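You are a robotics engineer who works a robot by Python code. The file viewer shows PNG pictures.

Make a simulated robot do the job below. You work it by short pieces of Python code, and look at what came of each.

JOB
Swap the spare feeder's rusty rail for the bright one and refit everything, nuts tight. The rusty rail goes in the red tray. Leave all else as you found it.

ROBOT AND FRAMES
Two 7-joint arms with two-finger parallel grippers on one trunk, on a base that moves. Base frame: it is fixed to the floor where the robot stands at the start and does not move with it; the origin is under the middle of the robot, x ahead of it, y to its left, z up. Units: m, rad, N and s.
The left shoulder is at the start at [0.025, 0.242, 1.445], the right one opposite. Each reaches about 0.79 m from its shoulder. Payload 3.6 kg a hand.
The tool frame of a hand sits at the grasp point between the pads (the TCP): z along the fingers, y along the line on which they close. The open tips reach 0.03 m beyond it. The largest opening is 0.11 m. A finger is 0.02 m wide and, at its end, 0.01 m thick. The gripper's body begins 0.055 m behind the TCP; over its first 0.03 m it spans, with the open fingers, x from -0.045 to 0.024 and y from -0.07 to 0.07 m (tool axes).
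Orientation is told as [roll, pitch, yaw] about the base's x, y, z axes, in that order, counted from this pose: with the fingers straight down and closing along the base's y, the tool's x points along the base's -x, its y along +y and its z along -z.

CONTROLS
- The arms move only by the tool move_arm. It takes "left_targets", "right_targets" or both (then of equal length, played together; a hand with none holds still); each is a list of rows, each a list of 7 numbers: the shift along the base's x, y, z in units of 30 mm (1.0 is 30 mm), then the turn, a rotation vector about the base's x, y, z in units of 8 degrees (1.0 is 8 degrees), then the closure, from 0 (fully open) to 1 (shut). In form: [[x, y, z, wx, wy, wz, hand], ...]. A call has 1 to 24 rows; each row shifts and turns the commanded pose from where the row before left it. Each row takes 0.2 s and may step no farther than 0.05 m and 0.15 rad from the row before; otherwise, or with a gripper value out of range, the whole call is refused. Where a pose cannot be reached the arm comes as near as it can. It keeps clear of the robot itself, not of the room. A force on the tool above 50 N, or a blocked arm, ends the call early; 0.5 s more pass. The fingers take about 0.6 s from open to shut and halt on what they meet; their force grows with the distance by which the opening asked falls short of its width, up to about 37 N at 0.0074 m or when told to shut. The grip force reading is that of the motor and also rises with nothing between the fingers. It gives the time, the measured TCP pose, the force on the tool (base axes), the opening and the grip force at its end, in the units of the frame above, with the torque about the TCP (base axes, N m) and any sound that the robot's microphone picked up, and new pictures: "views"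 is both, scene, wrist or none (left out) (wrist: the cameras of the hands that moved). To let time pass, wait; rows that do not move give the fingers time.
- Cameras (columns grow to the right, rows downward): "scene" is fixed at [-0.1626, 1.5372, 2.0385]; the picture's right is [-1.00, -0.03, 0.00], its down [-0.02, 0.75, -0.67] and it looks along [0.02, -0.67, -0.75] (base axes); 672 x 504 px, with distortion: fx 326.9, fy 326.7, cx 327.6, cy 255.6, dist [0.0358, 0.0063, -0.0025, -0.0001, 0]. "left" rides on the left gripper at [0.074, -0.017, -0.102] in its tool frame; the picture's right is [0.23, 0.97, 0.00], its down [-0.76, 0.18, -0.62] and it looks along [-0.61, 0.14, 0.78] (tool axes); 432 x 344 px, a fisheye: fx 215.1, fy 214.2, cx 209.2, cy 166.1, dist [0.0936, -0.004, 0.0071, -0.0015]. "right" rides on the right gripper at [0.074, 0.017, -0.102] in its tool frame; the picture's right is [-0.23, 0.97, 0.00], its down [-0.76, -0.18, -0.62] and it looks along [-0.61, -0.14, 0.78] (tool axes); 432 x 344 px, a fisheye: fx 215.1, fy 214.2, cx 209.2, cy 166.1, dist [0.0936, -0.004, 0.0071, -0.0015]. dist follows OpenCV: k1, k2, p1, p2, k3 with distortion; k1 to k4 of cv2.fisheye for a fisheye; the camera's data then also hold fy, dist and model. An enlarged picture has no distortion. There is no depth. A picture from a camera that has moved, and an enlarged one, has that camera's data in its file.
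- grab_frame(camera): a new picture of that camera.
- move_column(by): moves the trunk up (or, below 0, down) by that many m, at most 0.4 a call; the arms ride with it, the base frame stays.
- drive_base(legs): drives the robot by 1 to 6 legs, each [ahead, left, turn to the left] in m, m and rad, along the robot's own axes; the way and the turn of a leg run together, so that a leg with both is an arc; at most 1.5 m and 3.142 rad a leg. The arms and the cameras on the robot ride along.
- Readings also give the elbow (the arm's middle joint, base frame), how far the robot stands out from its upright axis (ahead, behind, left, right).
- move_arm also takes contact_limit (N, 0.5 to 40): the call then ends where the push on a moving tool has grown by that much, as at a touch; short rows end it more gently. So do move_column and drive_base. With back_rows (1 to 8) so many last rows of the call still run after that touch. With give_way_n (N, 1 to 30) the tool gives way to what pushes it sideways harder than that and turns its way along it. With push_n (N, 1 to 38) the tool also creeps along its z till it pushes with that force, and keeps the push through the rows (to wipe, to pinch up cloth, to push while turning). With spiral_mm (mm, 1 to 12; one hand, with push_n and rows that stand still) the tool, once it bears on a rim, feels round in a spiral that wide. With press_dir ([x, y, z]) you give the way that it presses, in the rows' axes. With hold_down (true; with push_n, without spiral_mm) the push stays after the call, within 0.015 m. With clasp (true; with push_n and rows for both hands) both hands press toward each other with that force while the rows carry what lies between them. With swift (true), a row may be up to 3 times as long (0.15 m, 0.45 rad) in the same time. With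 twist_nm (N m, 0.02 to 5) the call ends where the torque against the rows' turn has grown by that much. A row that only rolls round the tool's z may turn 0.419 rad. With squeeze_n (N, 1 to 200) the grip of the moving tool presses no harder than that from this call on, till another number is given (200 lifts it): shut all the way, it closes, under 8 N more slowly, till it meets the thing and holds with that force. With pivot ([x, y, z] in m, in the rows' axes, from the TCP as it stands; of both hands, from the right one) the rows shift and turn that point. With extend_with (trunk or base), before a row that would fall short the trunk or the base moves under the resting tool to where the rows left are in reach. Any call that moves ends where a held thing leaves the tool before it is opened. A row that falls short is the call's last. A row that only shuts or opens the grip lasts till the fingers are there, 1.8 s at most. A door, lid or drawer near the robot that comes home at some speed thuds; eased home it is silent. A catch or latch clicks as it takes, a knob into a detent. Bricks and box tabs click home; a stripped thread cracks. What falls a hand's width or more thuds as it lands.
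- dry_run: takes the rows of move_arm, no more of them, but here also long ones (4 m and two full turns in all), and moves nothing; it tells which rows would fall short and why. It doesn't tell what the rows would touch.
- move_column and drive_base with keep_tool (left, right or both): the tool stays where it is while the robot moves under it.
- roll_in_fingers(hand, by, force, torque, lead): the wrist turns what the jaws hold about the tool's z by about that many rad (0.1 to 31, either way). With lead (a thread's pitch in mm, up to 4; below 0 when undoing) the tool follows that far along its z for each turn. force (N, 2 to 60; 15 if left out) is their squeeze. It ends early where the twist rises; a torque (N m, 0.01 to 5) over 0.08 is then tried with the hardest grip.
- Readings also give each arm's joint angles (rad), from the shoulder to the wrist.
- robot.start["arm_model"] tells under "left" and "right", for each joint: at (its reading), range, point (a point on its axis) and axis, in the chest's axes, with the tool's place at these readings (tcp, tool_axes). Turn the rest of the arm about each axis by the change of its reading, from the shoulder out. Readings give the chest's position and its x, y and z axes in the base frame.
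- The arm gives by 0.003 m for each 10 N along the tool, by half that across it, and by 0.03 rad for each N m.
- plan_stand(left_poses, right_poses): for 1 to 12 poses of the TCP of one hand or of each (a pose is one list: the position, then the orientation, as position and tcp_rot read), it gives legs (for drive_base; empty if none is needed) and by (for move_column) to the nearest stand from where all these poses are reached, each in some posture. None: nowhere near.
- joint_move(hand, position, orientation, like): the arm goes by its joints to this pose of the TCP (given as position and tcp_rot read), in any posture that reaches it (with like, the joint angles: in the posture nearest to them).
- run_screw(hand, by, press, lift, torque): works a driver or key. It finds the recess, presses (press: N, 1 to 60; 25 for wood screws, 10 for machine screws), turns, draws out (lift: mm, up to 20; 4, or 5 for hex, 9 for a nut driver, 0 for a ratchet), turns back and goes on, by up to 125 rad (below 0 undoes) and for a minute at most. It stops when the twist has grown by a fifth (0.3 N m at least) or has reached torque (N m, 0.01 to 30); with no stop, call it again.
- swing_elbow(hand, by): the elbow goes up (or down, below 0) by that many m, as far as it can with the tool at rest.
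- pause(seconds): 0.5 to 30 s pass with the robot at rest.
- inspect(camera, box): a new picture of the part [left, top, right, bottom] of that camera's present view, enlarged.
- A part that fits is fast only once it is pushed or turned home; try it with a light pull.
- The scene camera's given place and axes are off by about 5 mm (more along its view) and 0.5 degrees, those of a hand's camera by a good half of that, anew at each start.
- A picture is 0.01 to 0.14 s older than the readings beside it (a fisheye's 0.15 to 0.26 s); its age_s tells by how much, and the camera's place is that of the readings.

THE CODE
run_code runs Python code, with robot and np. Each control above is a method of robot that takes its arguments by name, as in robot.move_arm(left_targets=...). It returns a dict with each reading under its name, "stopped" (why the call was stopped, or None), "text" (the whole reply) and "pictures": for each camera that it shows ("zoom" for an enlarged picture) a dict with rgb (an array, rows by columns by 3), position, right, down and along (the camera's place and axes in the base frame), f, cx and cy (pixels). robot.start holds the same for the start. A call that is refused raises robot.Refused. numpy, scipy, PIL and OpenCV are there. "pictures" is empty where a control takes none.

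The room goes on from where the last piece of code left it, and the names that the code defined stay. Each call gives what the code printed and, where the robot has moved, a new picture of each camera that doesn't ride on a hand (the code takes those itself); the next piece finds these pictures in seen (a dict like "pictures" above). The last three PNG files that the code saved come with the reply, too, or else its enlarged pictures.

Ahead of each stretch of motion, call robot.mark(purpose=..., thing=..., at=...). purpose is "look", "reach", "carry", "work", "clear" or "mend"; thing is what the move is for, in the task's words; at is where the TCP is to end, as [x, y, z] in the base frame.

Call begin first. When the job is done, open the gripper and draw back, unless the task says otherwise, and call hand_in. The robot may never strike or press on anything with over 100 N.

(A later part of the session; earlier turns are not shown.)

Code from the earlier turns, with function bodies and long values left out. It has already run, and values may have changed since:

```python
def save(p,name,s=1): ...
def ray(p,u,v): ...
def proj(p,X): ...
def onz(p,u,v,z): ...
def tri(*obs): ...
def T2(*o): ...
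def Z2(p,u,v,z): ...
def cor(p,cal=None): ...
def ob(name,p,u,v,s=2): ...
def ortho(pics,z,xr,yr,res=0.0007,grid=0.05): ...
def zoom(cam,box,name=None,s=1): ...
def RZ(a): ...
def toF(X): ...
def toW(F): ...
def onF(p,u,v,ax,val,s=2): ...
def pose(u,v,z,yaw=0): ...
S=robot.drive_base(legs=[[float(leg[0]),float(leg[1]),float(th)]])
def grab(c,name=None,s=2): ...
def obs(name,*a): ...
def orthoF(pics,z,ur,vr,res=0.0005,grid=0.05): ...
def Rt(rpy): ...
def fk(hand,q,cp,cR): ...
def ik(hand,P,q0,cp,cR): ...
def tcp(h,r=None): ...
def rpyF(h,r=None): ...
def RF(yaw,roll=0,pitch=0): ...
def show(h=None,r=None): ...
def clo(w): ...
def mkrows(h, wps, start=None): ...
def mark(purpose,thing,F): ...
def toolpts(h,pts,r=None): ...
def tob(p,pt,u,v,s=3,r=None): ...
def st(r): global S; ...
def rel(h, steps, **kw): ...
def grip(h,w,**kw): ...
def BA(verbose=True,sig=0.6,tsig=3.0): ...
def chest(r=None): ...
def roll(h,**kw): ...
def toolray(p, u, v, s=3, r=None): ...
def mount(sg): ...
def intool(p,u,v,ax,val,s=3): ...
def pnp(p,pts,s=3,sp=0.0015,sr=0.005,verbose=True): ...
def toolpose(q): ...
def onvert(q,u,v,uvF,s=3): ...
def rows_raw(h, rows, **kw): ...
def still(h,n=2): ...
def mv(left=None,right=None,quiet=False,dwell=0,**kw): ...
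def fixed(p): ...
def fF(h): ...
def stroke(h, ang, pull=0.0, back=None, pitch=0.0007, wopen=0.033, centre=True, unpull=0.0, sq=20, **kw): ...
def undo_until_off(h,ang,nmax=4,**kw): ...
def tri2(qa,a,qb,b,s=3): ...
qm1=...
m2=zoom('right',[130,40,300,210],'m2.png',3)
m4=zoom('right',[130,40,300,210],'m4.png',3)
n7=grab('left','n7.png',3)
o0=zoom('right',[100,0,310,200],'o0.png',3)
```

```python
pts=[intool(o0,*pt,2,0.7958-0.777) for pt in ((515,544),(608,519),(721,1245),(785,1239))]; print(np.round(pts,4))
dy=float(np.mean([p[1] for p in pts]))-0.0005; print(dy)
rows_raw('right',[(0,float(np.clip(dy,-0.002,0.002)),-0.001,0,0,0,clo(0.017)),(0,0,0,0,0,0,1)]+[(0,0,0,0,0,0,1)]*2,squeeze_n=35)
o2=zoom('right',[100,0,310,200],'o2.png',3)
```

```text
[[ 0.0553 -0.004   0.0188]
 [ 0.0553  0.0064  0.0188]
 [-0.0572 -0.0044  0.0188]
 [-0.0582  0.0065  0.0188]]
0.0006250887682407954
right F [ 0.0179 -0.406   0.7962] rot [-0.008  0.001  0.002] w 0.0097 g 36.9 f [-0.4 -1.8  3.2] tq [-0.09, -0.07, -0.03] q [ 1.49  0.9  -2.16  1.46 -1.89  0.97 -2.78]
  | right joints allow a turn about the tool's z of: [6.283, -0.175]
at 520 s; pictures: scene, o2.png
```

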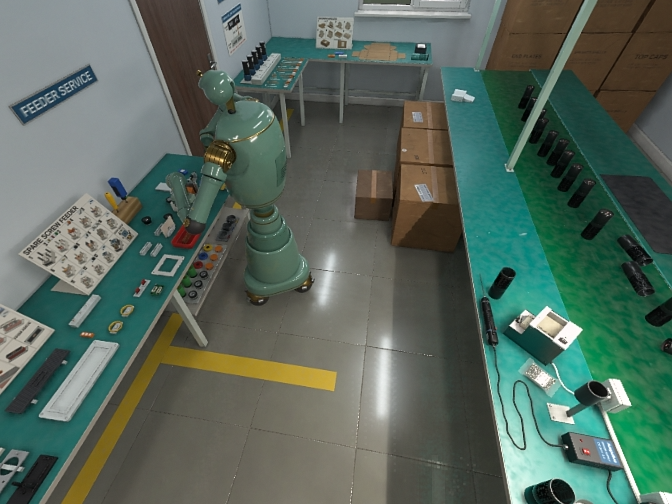

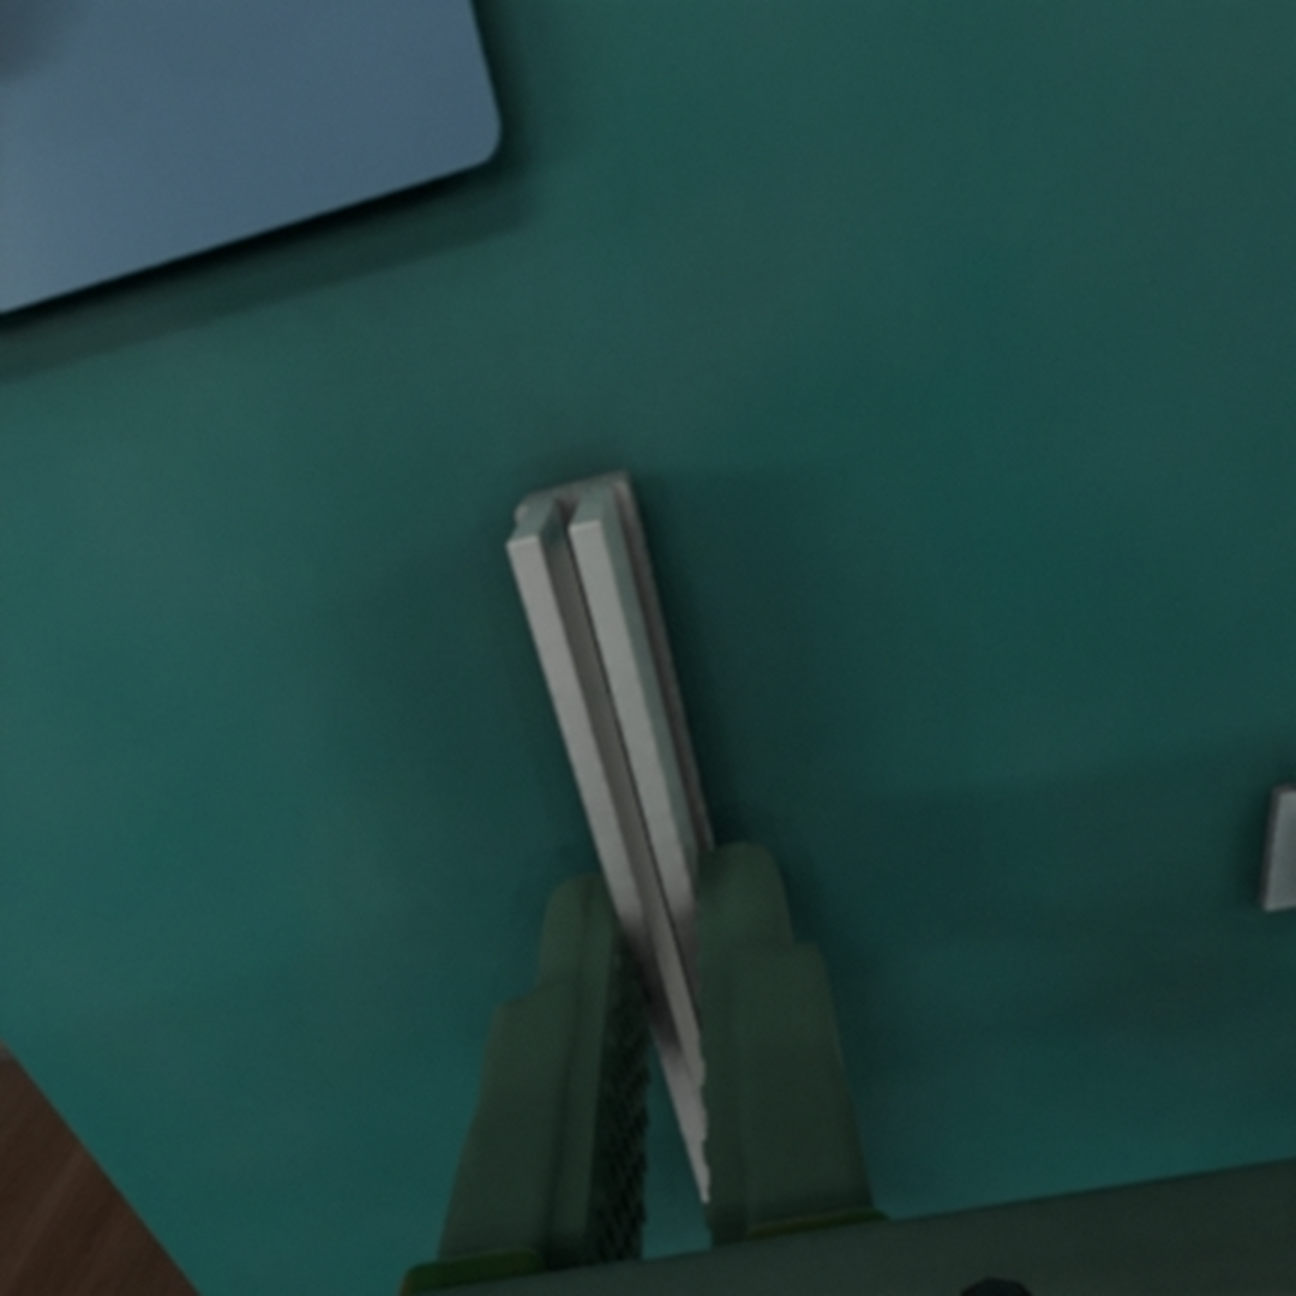

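```python
mark('carry','bright rail',(-0.0255,0,0.855))
mv(right=[(None,None,0.83,None,None,0.02),(-0.01,-0.25,0.94,0.0,None,0.035),(-0.026,-0.12,0.965,None,None,0.035),(-0.027,0.0,0.965,None,None,0.03),(-0.027,0.0,0.905,None,None,0.02)],dwell=2)
o3=zoom('right',[100,0,310,200],'o3.png',3)
```

```text
right F [-0.027   0.001   0.9024] rot [ 0.007 -0.004 -0.001] w 0.0097 g 37.0 f [-0.1 -0.6 -0.9] tq [0.0, 0.07, 0.0] q [ 1.61  0.06 -1.96  1.59 -2.04  1.38 -1.98]
  | right joints allow a turn about the tool's z of: [5.411, -1.047]
at 524 s; pictures: scene, o3.png
```

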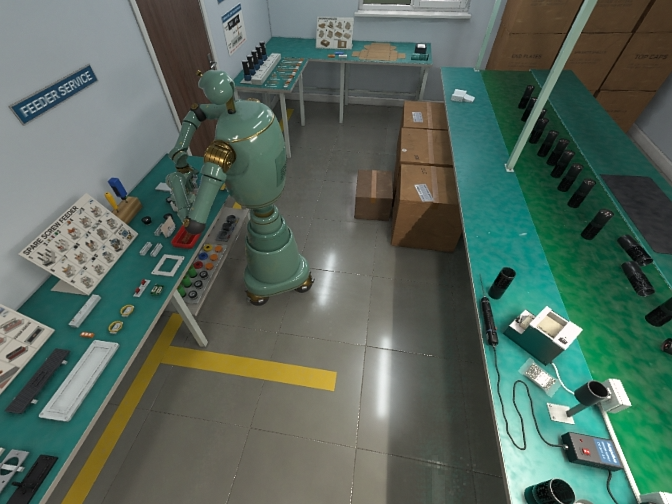

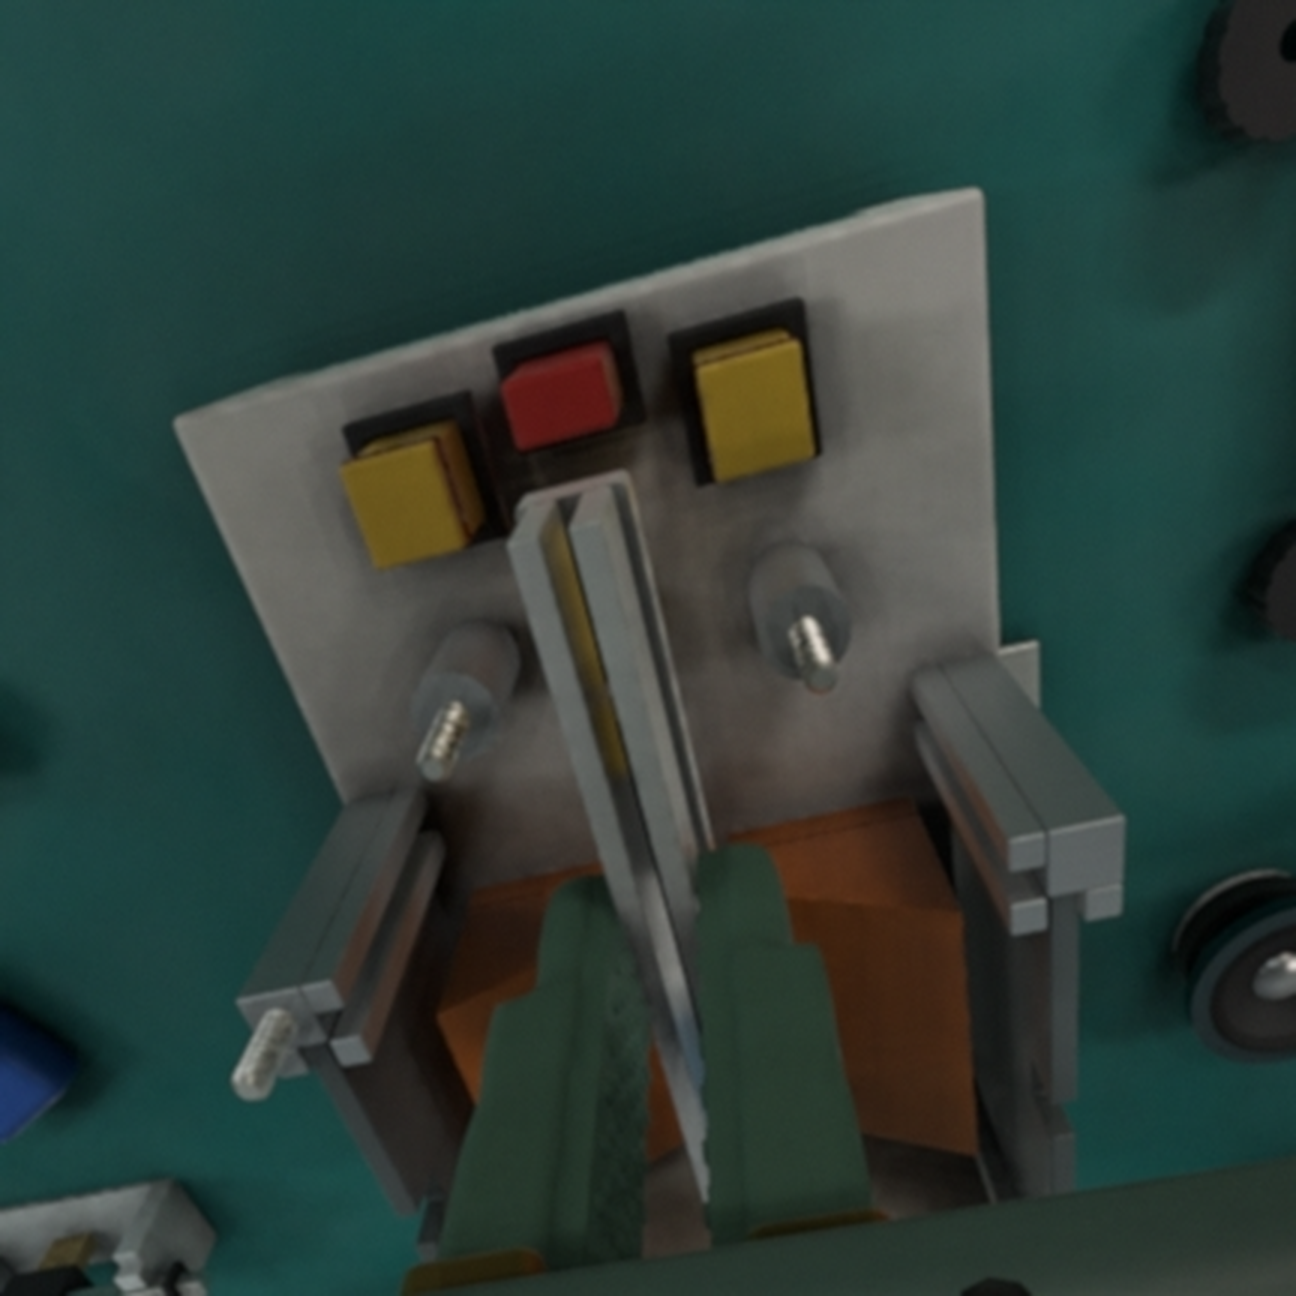

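```python
def railpose(p,pts):
    q=pnp(p,pts); t,e=toolpose(q); print('tool',t,e)
    zt=t[2]-0.0187
    a=[onF(q,*pt,2,zt,3) for pt in ((507,543),(601,519))]
    b=[onF(q,*pt,2,zt-0.027,3) for pt in ((526,497),(627,470))]
    c=onF(q,703,1200,2,zt,3)
    print('top front',np.round(a,4).tolist(),'foot front',np.round(b,4).tolist(),'right edge rear',np.round(c,4))
    print('front u %.4f v %.4f  foot v %.4f yaw %.4f'%((a[0][0]+a[1][0])/2,(a[0][1]+a[1][1])/2,(b[0][1]+b[1][1])/2,(c[1]-a[0][1])/(c[0]-a[0][0])))
    return q
q=railpose(o3,[('sR',434,765),('sL',821,676),('bt',174,422),('bt2',982,188),('redFR',503,383),('studF',249,1082),('pFLo',1123,817),('pFLi',1009,840),('pFLg',1011,935),('pfR',424,786)])
qm2=pnp(m2,[('bt2',1055,57),('bb2',946,5),('bb',118,226),('redFR',424,333)])
print('rusty',[np.round(onF(qm1,*pt,2,0.836,3)[:2],4) for pt in ((468,541),(567,520),(583,936),(688,920),(664,1206),(742,1197))])
```

```text
pnp res [1.5 1.4 0.6 0.8 0.6 0.2 2.  2.7 7.5 1.2] d [ 2.5 -5.3 -4.4  0.8  1.2  1.9]
tool [-0.0263  0.0004  0.9009] [0.0035 0.0009 0.0021]
top front [[-0.0819, -0.0044, 0.8822], [-0.0819, 0.006, 0.8822]] foot front [[-0.0819, -0.0053, 0.8552], [-0.0819, 0.0079, 0.8552]] right edge rear [ 0.0194 -0.0046  0.8822]
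front u -0.0819 v 0.0008  foot v 0.0013 yaw -0.0017
pnp res [1.  1.3 0.8 0.5] d [-3.   4.  -2.2 -0.  -0.5 -0.2]
rusty [array([-0.0803, -0.0057]), array([-0.0802,  0.004 ]), array([-0.0318, -0.0058]), array([-0.0313,  0.0065]), array([ 0.0156, -0.0057]), array([0.0162, 0.005 ])]
at 524 s; pictures: none, as the robot has not moved
```

```python
rows_raw('right',[(0.0007/3,-0.0012/3,-0.005,-0.003/3,0,0.0012/3,1)]*3+[(0,0,-0.0045,0,0,0,1)]*4+still('right',2),contact_limit=3.5)
o4=zoom('right',[100,0,310,200],'o4.png',3)
```

```text
right F [-0.027  -0.0001  0.8707] rot [ 0.007 -0.004 -0.001] w 0.0097 g 37.1 f [-0.3 -0.3 -2.2] tq [0.01, -0.01, 0.01] q [ 1.55  0.04 -2.    1.53 -2.07  1.33 -1.98]
  | right joints allow a turn about the tool's z of: [5.411, -1.047]
at 526 s; pictures: scene, o4.png
```

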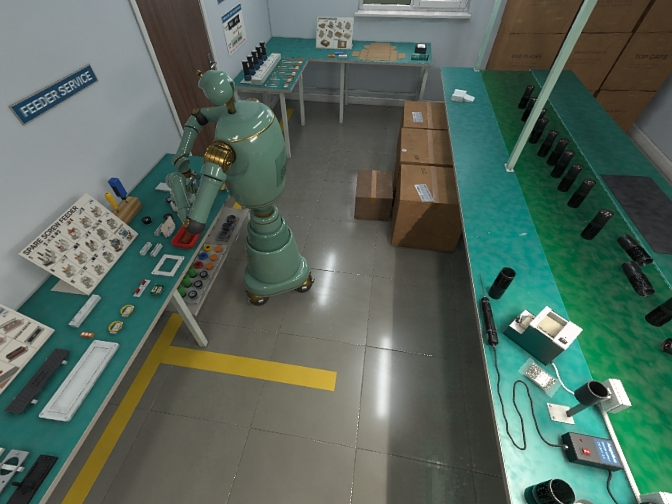

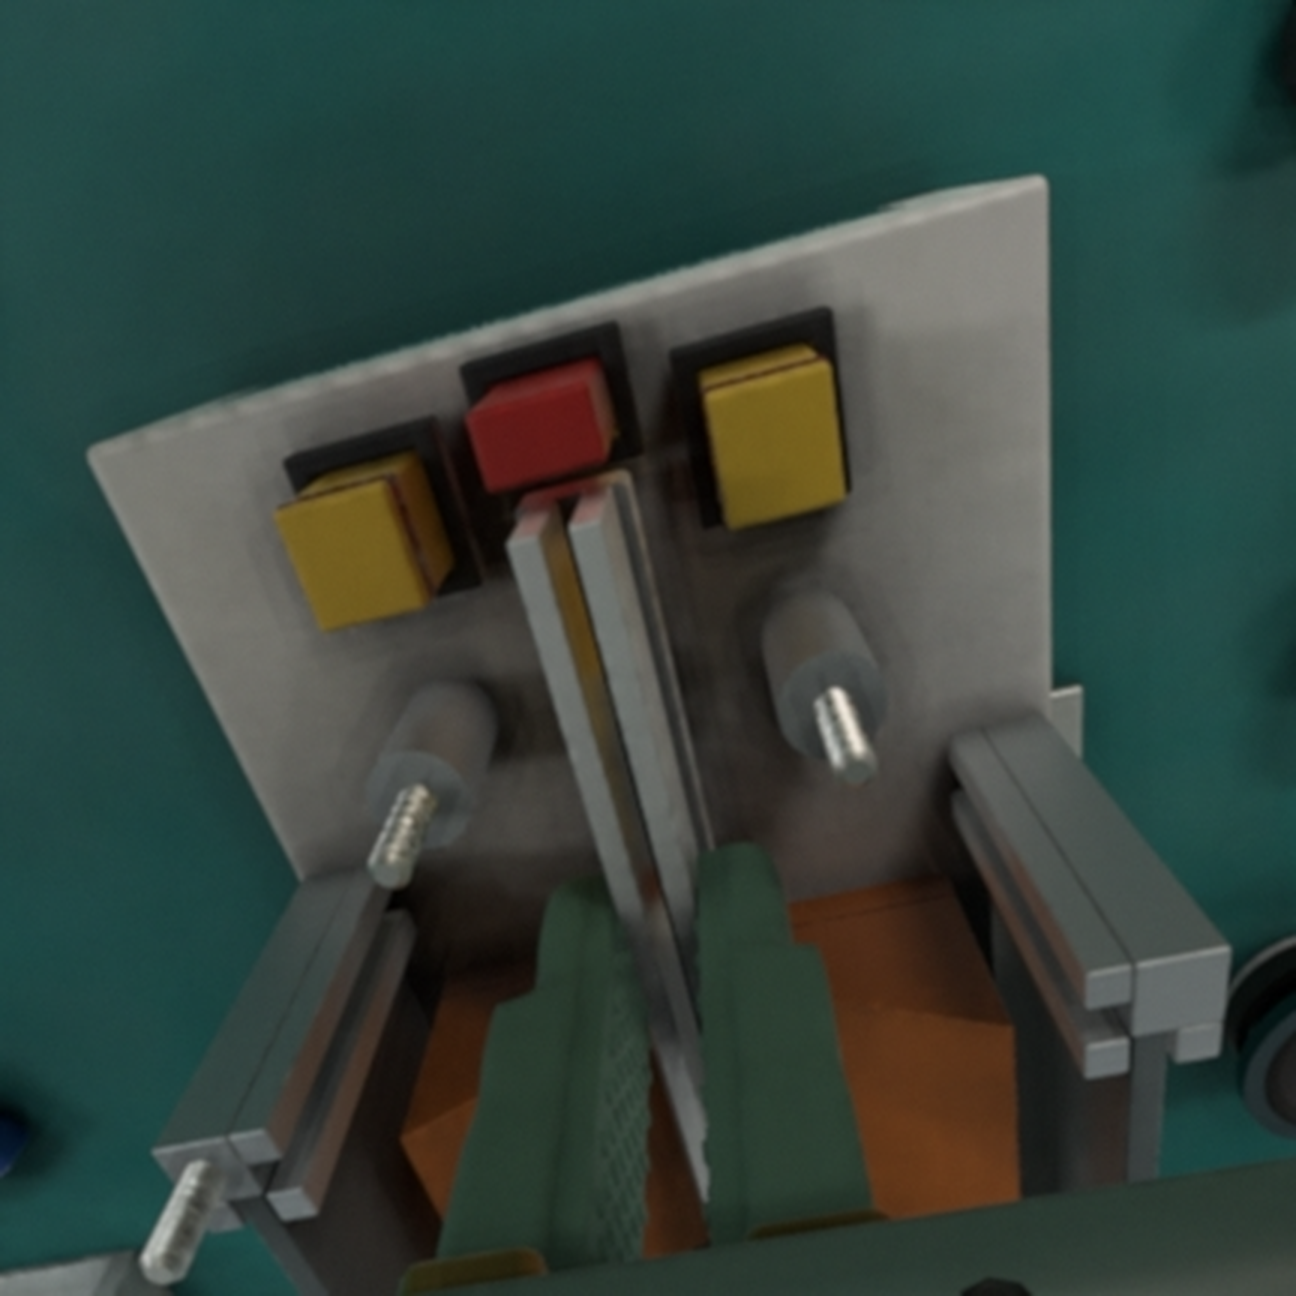

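```python
q=railpose(o4,[('sR',387,872),('sL',856,768),('bt',87,451),('bt2',1047,176),('redFR',467,415),('studF',162,1263),('pFLo',1230,946),('pFLi',1086,973),('pfR',381,870)])
```

```text
pnp res [0.3 0.3 0.8 1.4 1.1 0.3 0.4 1.7 3. ] d [ 8.7  1.6  2.  -1.6  1.8  0.1]
tool [-0.026  -0.0001  0.8691] [0.0129 0.0037 0.0004]
top front [[-0.0816, -0.0047, 0.8504], [-0.0816, 0.0057, 0.8504]] foot front [[-0.0817, -0.0054, 0.8234], [-0.0817, 0.0079, 0.8234]] right edge rear [ 0.0194 -0.005   0.8504]
front u -0.0816 v 0.0005  foot v 0.0013 yaw -0.0029
at 526 s; pictures: none, as the robot has not moved
```

```python
rows_raw('right',[(0.0002,-0.0004,-0.002,-0.004,0,0.001,1)]*2+[(0,0,-0.002,0,0,0,1)]*8,contact_limit=5)
o5=zoom('right',[100,0,310,200],'o5.png',3)
```

```text
right F [-0.0258  0.0003  0.8563] rot [ 0.    -0.004 -0.001] w 0.0097 g 37.1 f [ 0.4 -0.5  0.1] tq [-0.01, -0.03, 0.0] q [ 1.52  0.03 -2.02  1.49 -2.07  1.31 -1.99]
STOPPED stopped in row 10 (right hand): the force on the tool changed by as much as was asked; the commanded pose now lies on the row's line, as far along as the tool got
  | right joints allow a turn about the tool's z of: [5.411, -1.047]
  | stopped in row 10 (right hand): the force on the tool changed by as much as was asked; the commanded pose now lies on the row's line, as far along as the tool got
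at 529 s; pictures: scene, o5.png
```

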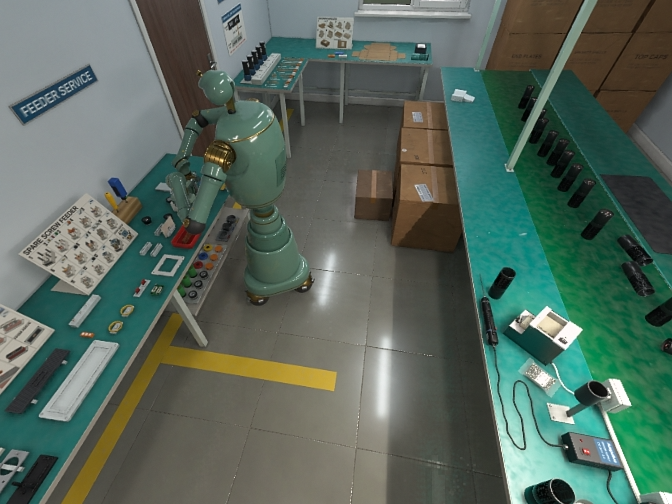

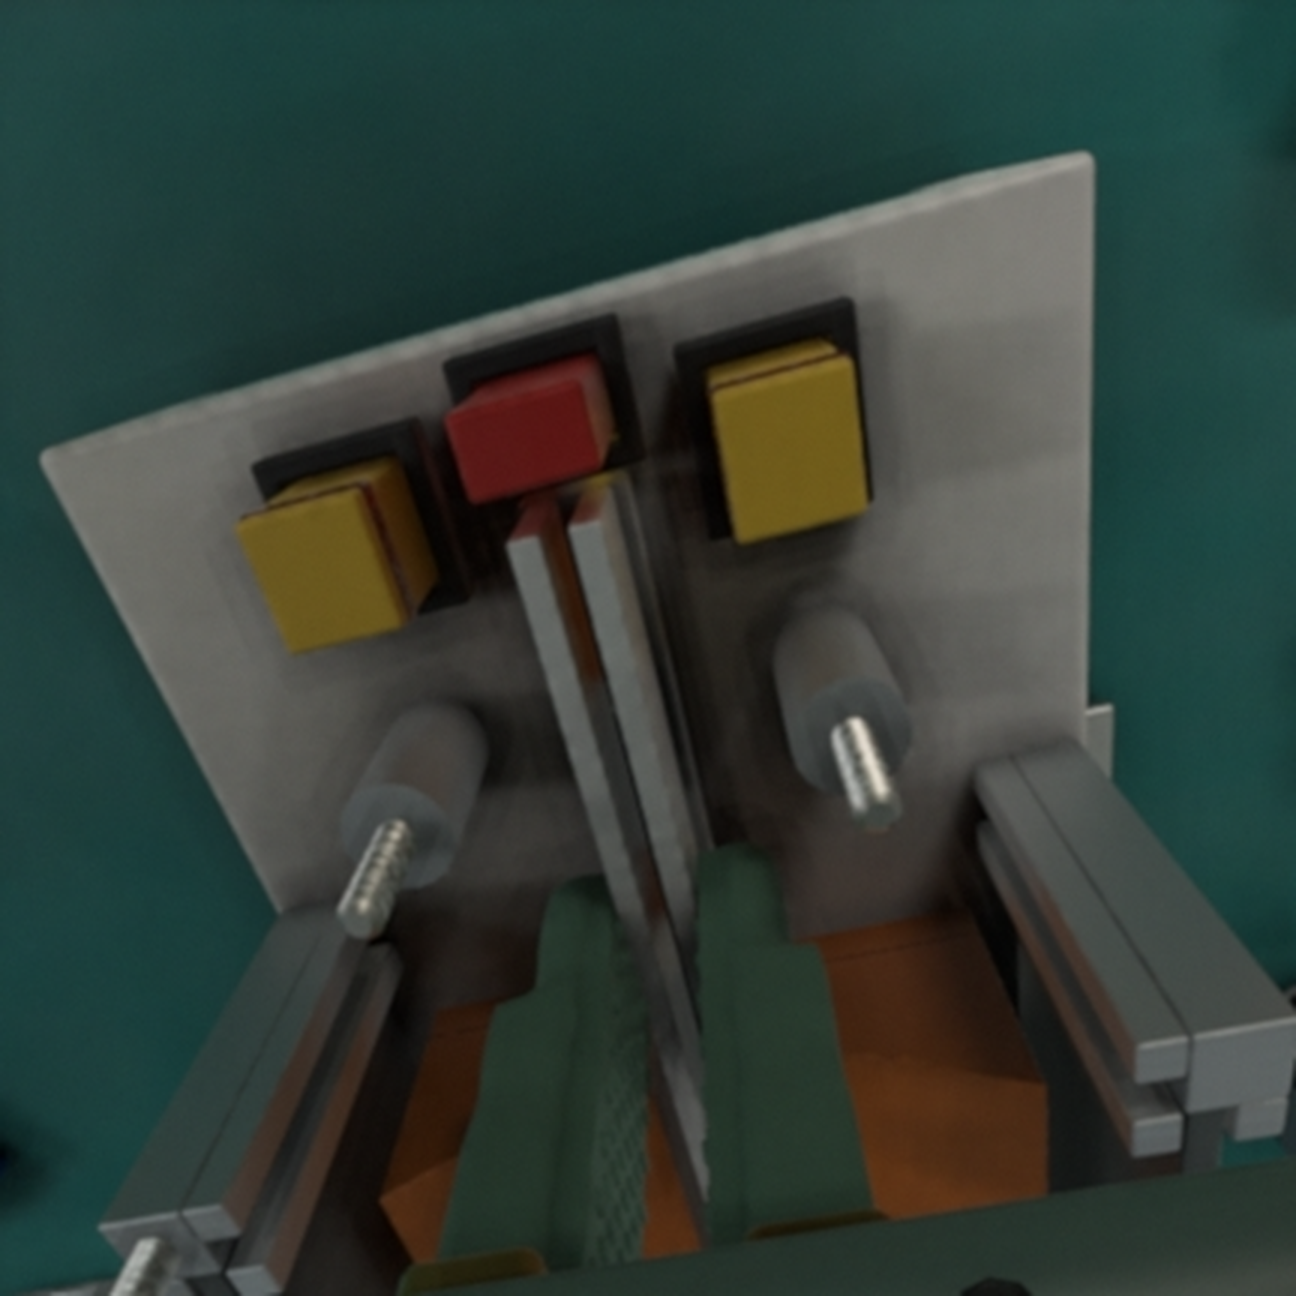

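```python
mark('work','bright rail',(-0.0258,0,0.855))
rel('right',[(0,0,-0.003,0,None,2),(0,0,0,0,None,2)])
o6=zoom('right',[100,0,310,200],'o6.png',3)
q=railpose(o5,[('sR',360,920),('sL',880,812),('bt',40,455),('bt2',1094,152),('redFR',447,415),('pFLi',1134,1046),('pfR',358,903)])
```

```text
right F [-0.0257  0.0004  0.8561] rot [0.    0.    0.001] w 0.0097 g 37.0 f [ 0.9 -0.8  5.8] tq [-0.04, 0.14, 0.01] q [ 1.52  0.03 -2.02  1.48 -2.07  1.31 -1.99]
  | right joints allow a turn about the tool's z of: [5.411, -1.047]
pnp res [0.8 0.6 0.5 2.  0.9 2.1 4.4] d [ 7.4  4.9  0.4 -0.   0.8  0.3]
tool [-0.0247 -0.0004  0.8549] [0.0056 0.0042 0.0037]
top front [[-0.0803, -0.0052, 0.8362], [-0.0803, 0.0052, 0.8362]] foot front [[-0.0804, -0.0061, 0.8092], [-0.0805, 0.0071, 0.8092]] right edge rear [ 0.0208 -0.0052  0.8362]
front u -0.0803 v -0.0000  foot v 0.0005 yaw 0.0005
at 530 s; pictures: scene, o6.png
```

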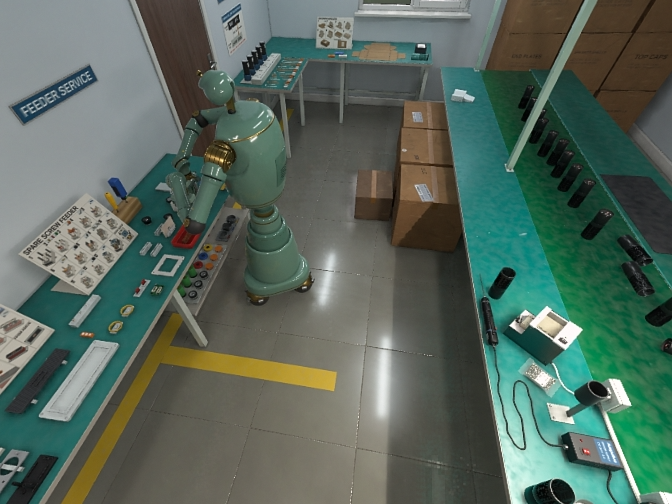

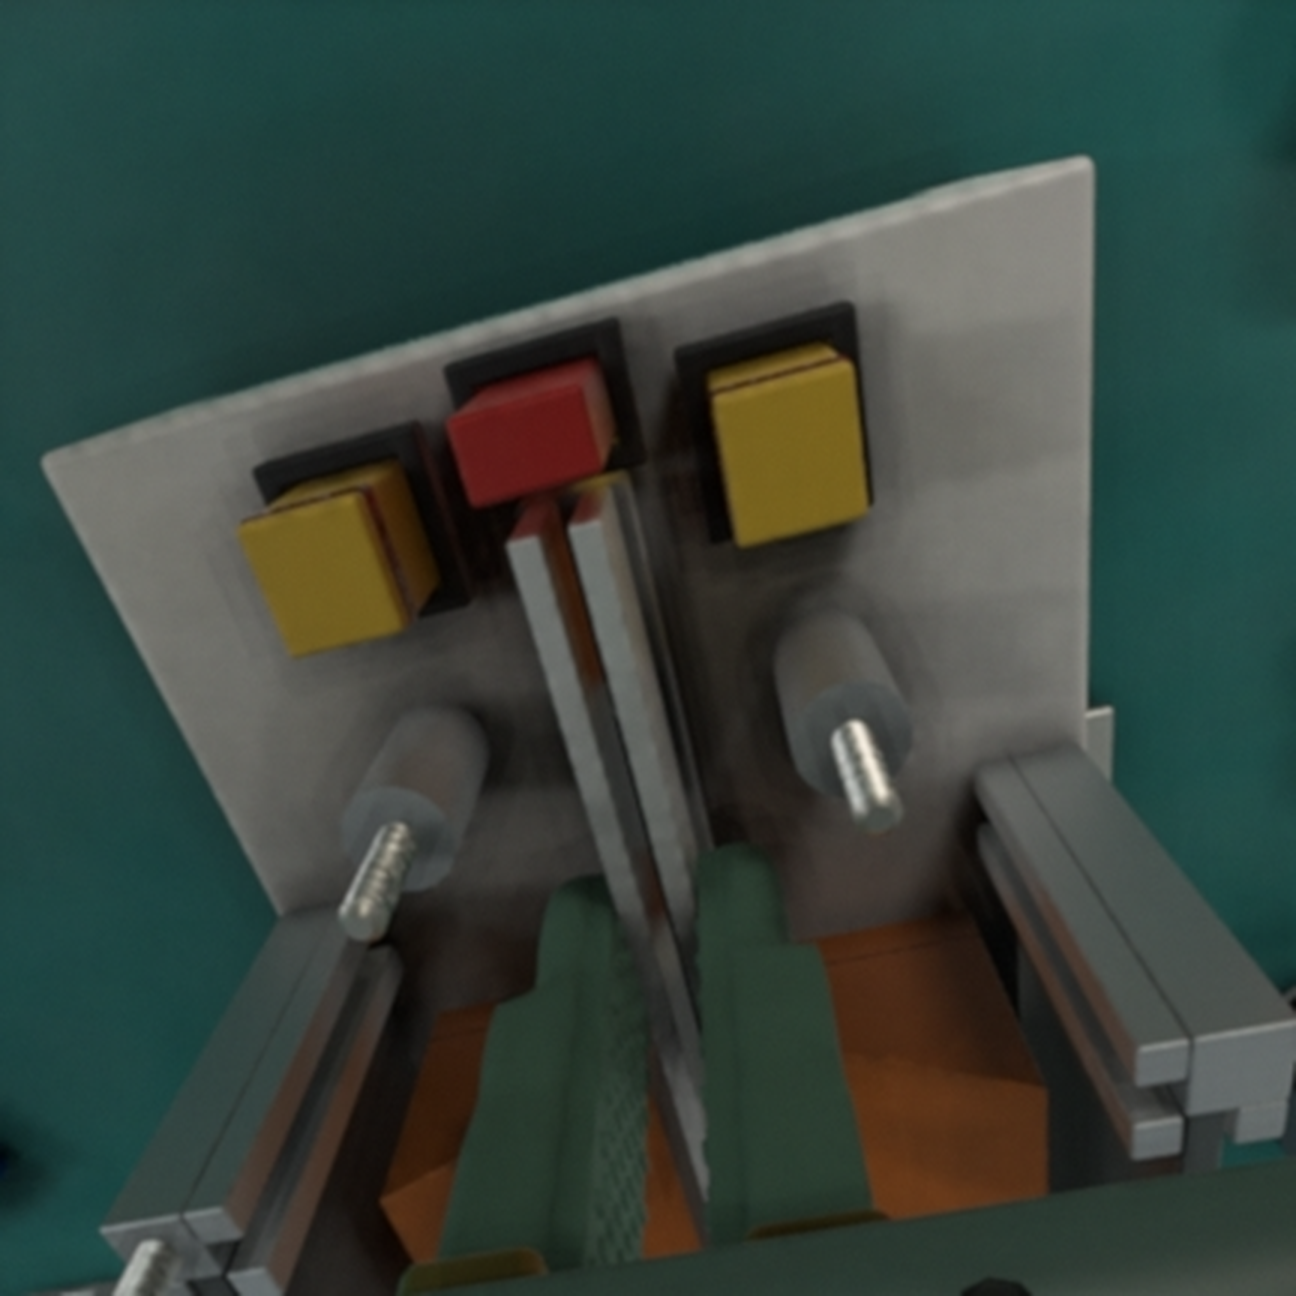

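```python
mark('clear','bright rail',(-0.028,0,0.92))
rows_raw('right',[(0,0,0.002,0,0,0,1),(0,0,0,0,0,0,clo(0.026))],quiet=True)
rel('right',[(-0.002,0,0.06,0,None,3),(0,0,0,0,None,1)])
o7=zoom('right',[130,20,290,190],'o7.png',3)
```

```text
right F [-0.0266 -0.0026  0.9147] rot [0.    0.    0.001] w 0.0255 g 0.1 f [ 0.  -0.8  0.6] tq [0.0, 0.01, 0.0] q [ 1.65  0.07 -1.96  1.61 -2.01  1.39 -1.99]
  | right joints allow a turn about the tool's z of: [5.411, -1.047]
at 531 s; pictures: scene, o7.png
```

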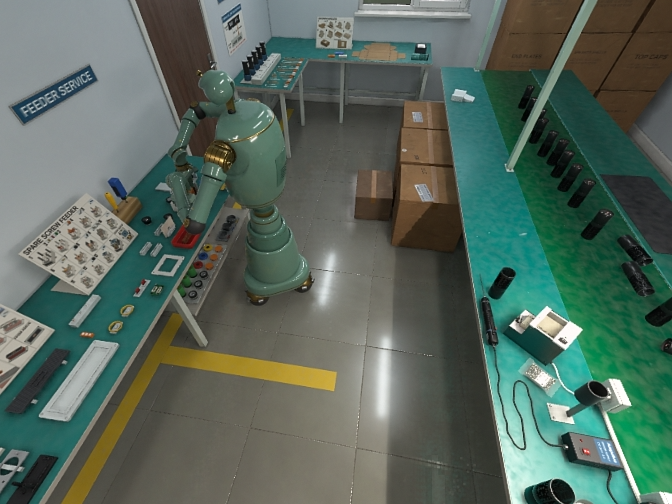

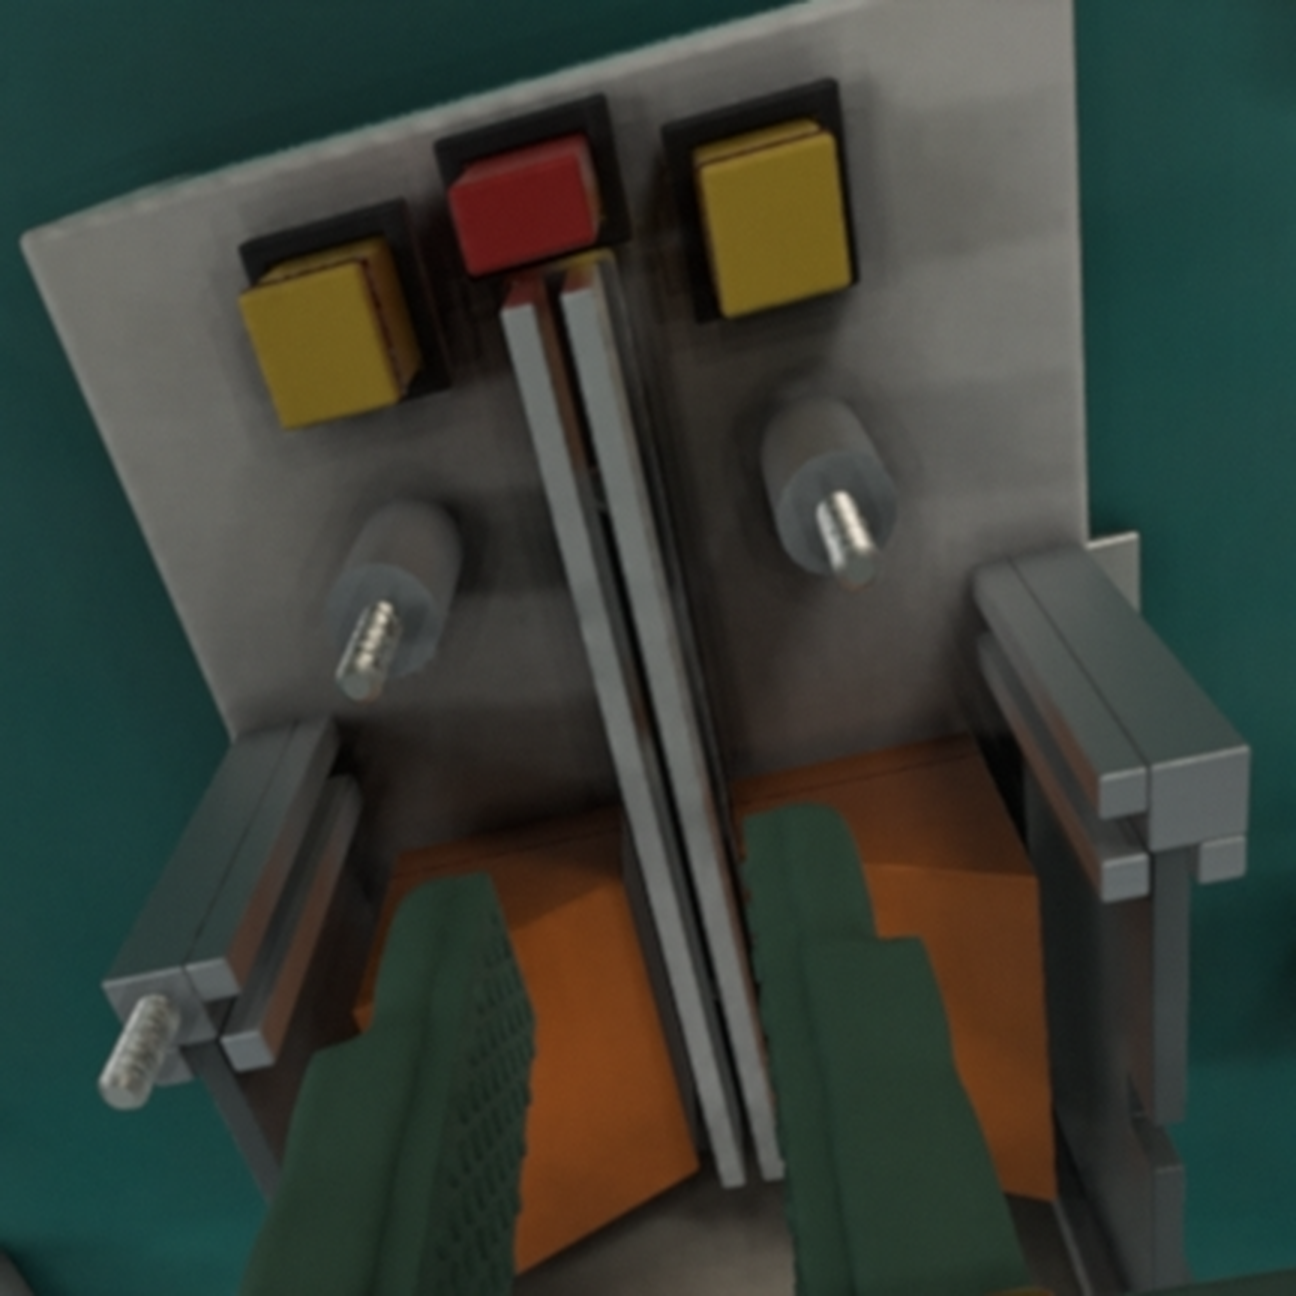

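```python
q=pnp(o7,[('sR',357,685),('sL',857,571),('bt',20,238),('redFR',449,193),('studF',122,1092),('pFLo',1250,746),('pFLi',1099,777)])
print([np.round(onF(q,*pt,2,0.836,3)[:2],4) for pt in ((502,309),(593,288),(723,1187),(783,1176))])
mark('reach','yellow plate and blue strip',(-0.1195,-0.1998,0.786))
mv(right=[(-0.06,-0.02,0.93,0.0,0.04,0.035),(-0.11,-0.14,0.90,None,0.10,0.04),(-0.1195,-0.1998,0.84,None,None,0.035),(-0.1195,-0.1998,0.80,None,None,0.02),(-0.1195,-0.1998,0.787,None,None,0.007)],dwell=2)
p0=zoom('right',[130,40,300,210],'p0.png',3)
```

```text
pnp res [0.5 1.  1.3 1.5 1.9 1.1 1.7] d [ 3.8  1.2  4.8 -0.7 -2.5  4.7]
[array([-0.081 , -0.0048]), array([-0.0807,  0.0054]), array([ 0.0495, -0.0055]), array([0.0495, 0.0046])]
right F [-0.1216 -0.1987  0.7867] rot [-0.001 -0.003 -0.001] w 0.0996 g 0.0 f [-0.7  0.3 -0.1] tq [-0.01, 0.04, 0.01] q [ 1.46  0.58 -2.29  2.02 -2.51  1.12 -1.72]
  | right joints allow a turn about the tool's z of: [5.236, -1.571]
at 534 s; pictures: scene, p0.png
```

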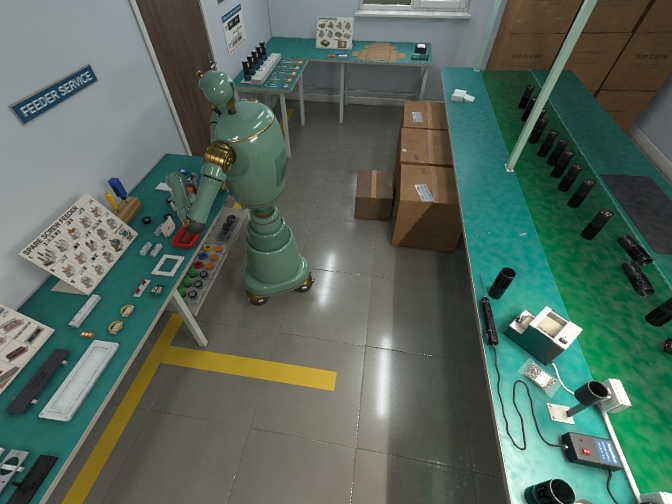

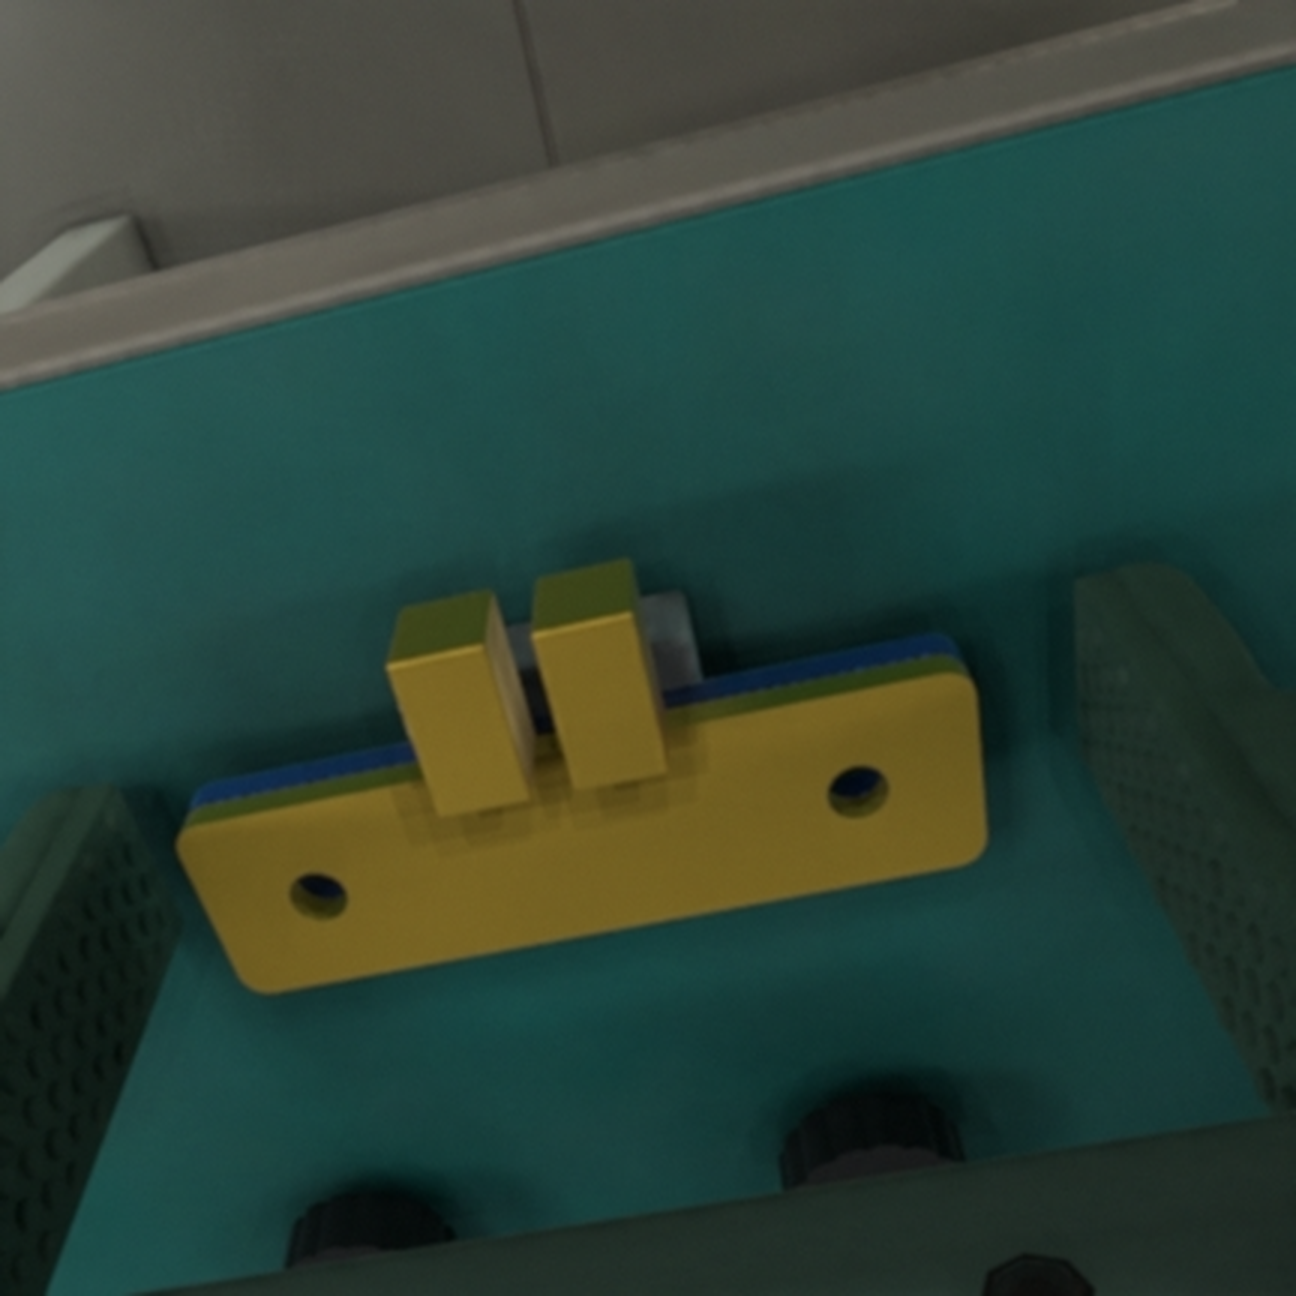

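```python
from scipy.optimize import brentq
def two(p,a,b,L):
    z=brentq(lambda z: np.linalg.norm(intool(p,*a,2,z)-intool(p,*b,2,z))-L,-0.05,0.2)
    A,B=intool(p,*a,2,z),intool(p,*b,2,z); return np.round((A+B)/2,4),round(float((B-A)[0]/L),4)
ref=two(m4,(328,891),(875,784),0.056); now=two(p0,(319,897),(858,792),0.056); print(ref,now,two(m2,(328,891),(875,784),0.056))
d=now[0]-ref[0]
rows_raw('right',[(-d[0],d[1],-d[2],0,0,0,clo(0.086)),(0,0,0,0,0,0,1)]+[(0,0,0,0,0,0,1)]*2,squeeze_n=25)
p1=zoom('right',[130,40,300,210],'p1.png',3)
```

```text
(array([-0.0001,  0.0005,  0.0164]), 0.0011) (array([-0.0014, -0.0011,  0.0176]), 0.0007) (array([-0.0001,  0.0005,  0.0164]), 0.0011)
right F [-0.1194 -0.1992  0.7864] rot [ 0.    -0.001 -0.001] w 0.0794 g 21.9 f [0.1 1.1 0.3] tq [0.05, 0.0, 0.01] q [ 1.46  0.58 -2.29  2.01 -2.5   1.11 -1.74]
  | right joints allow a turn about the tool's z of: [5.236, -1.571]
at 536 s; pictures: scene, p1.png
```

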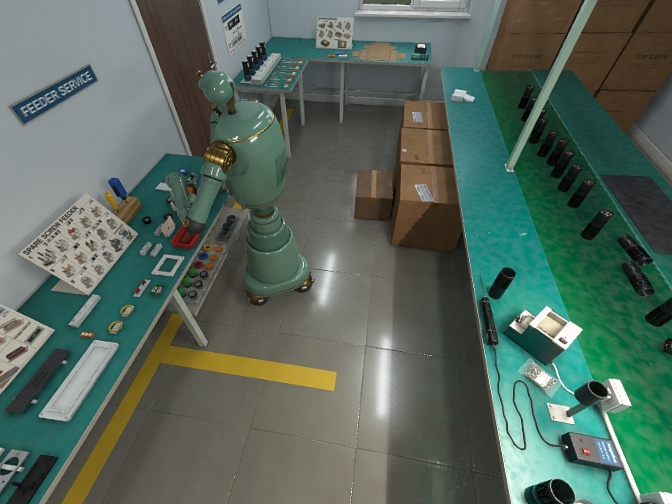

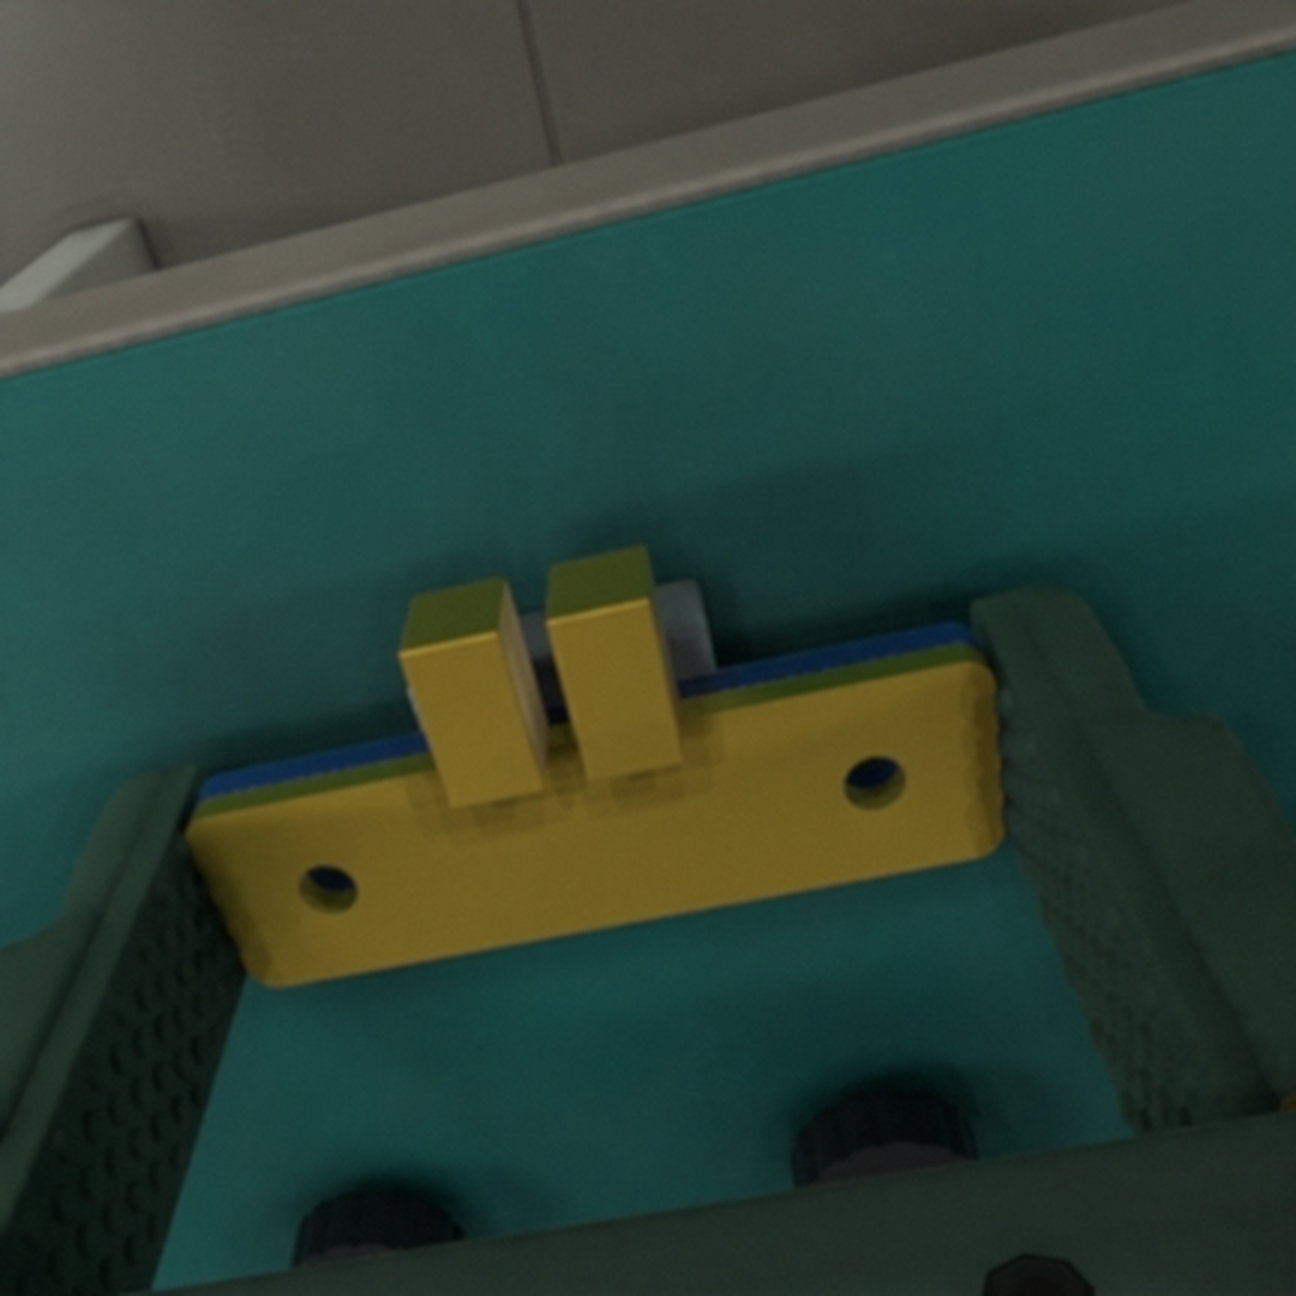

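```python
mark('carry','yellow plate and blue strip',(-0.0526,0,0.8645))
mv(right=[(None,None,0.83,None,None,0.025),(-0.11,-0.14,0.90,0.0,None,0.035),(-0.075,-0.03,0.915,None,None,0.035),(-0.054,0.0,0.912,None,None,0.02),(-0.053,0.0,0.892,None,None,0.01)],dwell=2)
p2=zoom('right',[130,40,300,210],'p2.png',3)
```

```text
right F [-0.0523  0.0003  0.8914] rot [ 0.    -0.001 -0.001] w 0.0794 g 21.8 f [ 0.5 -0.7 -0.6] tq [0.01, -0.01, 0.01] q [ 1.61  0.05 -2.    1.66 -2.06  1.35 -1.88]
  | right joints allow a turn about the tool's z of: [5.411, -1.222]
at 539 s; pictures: scene, p2.png
```

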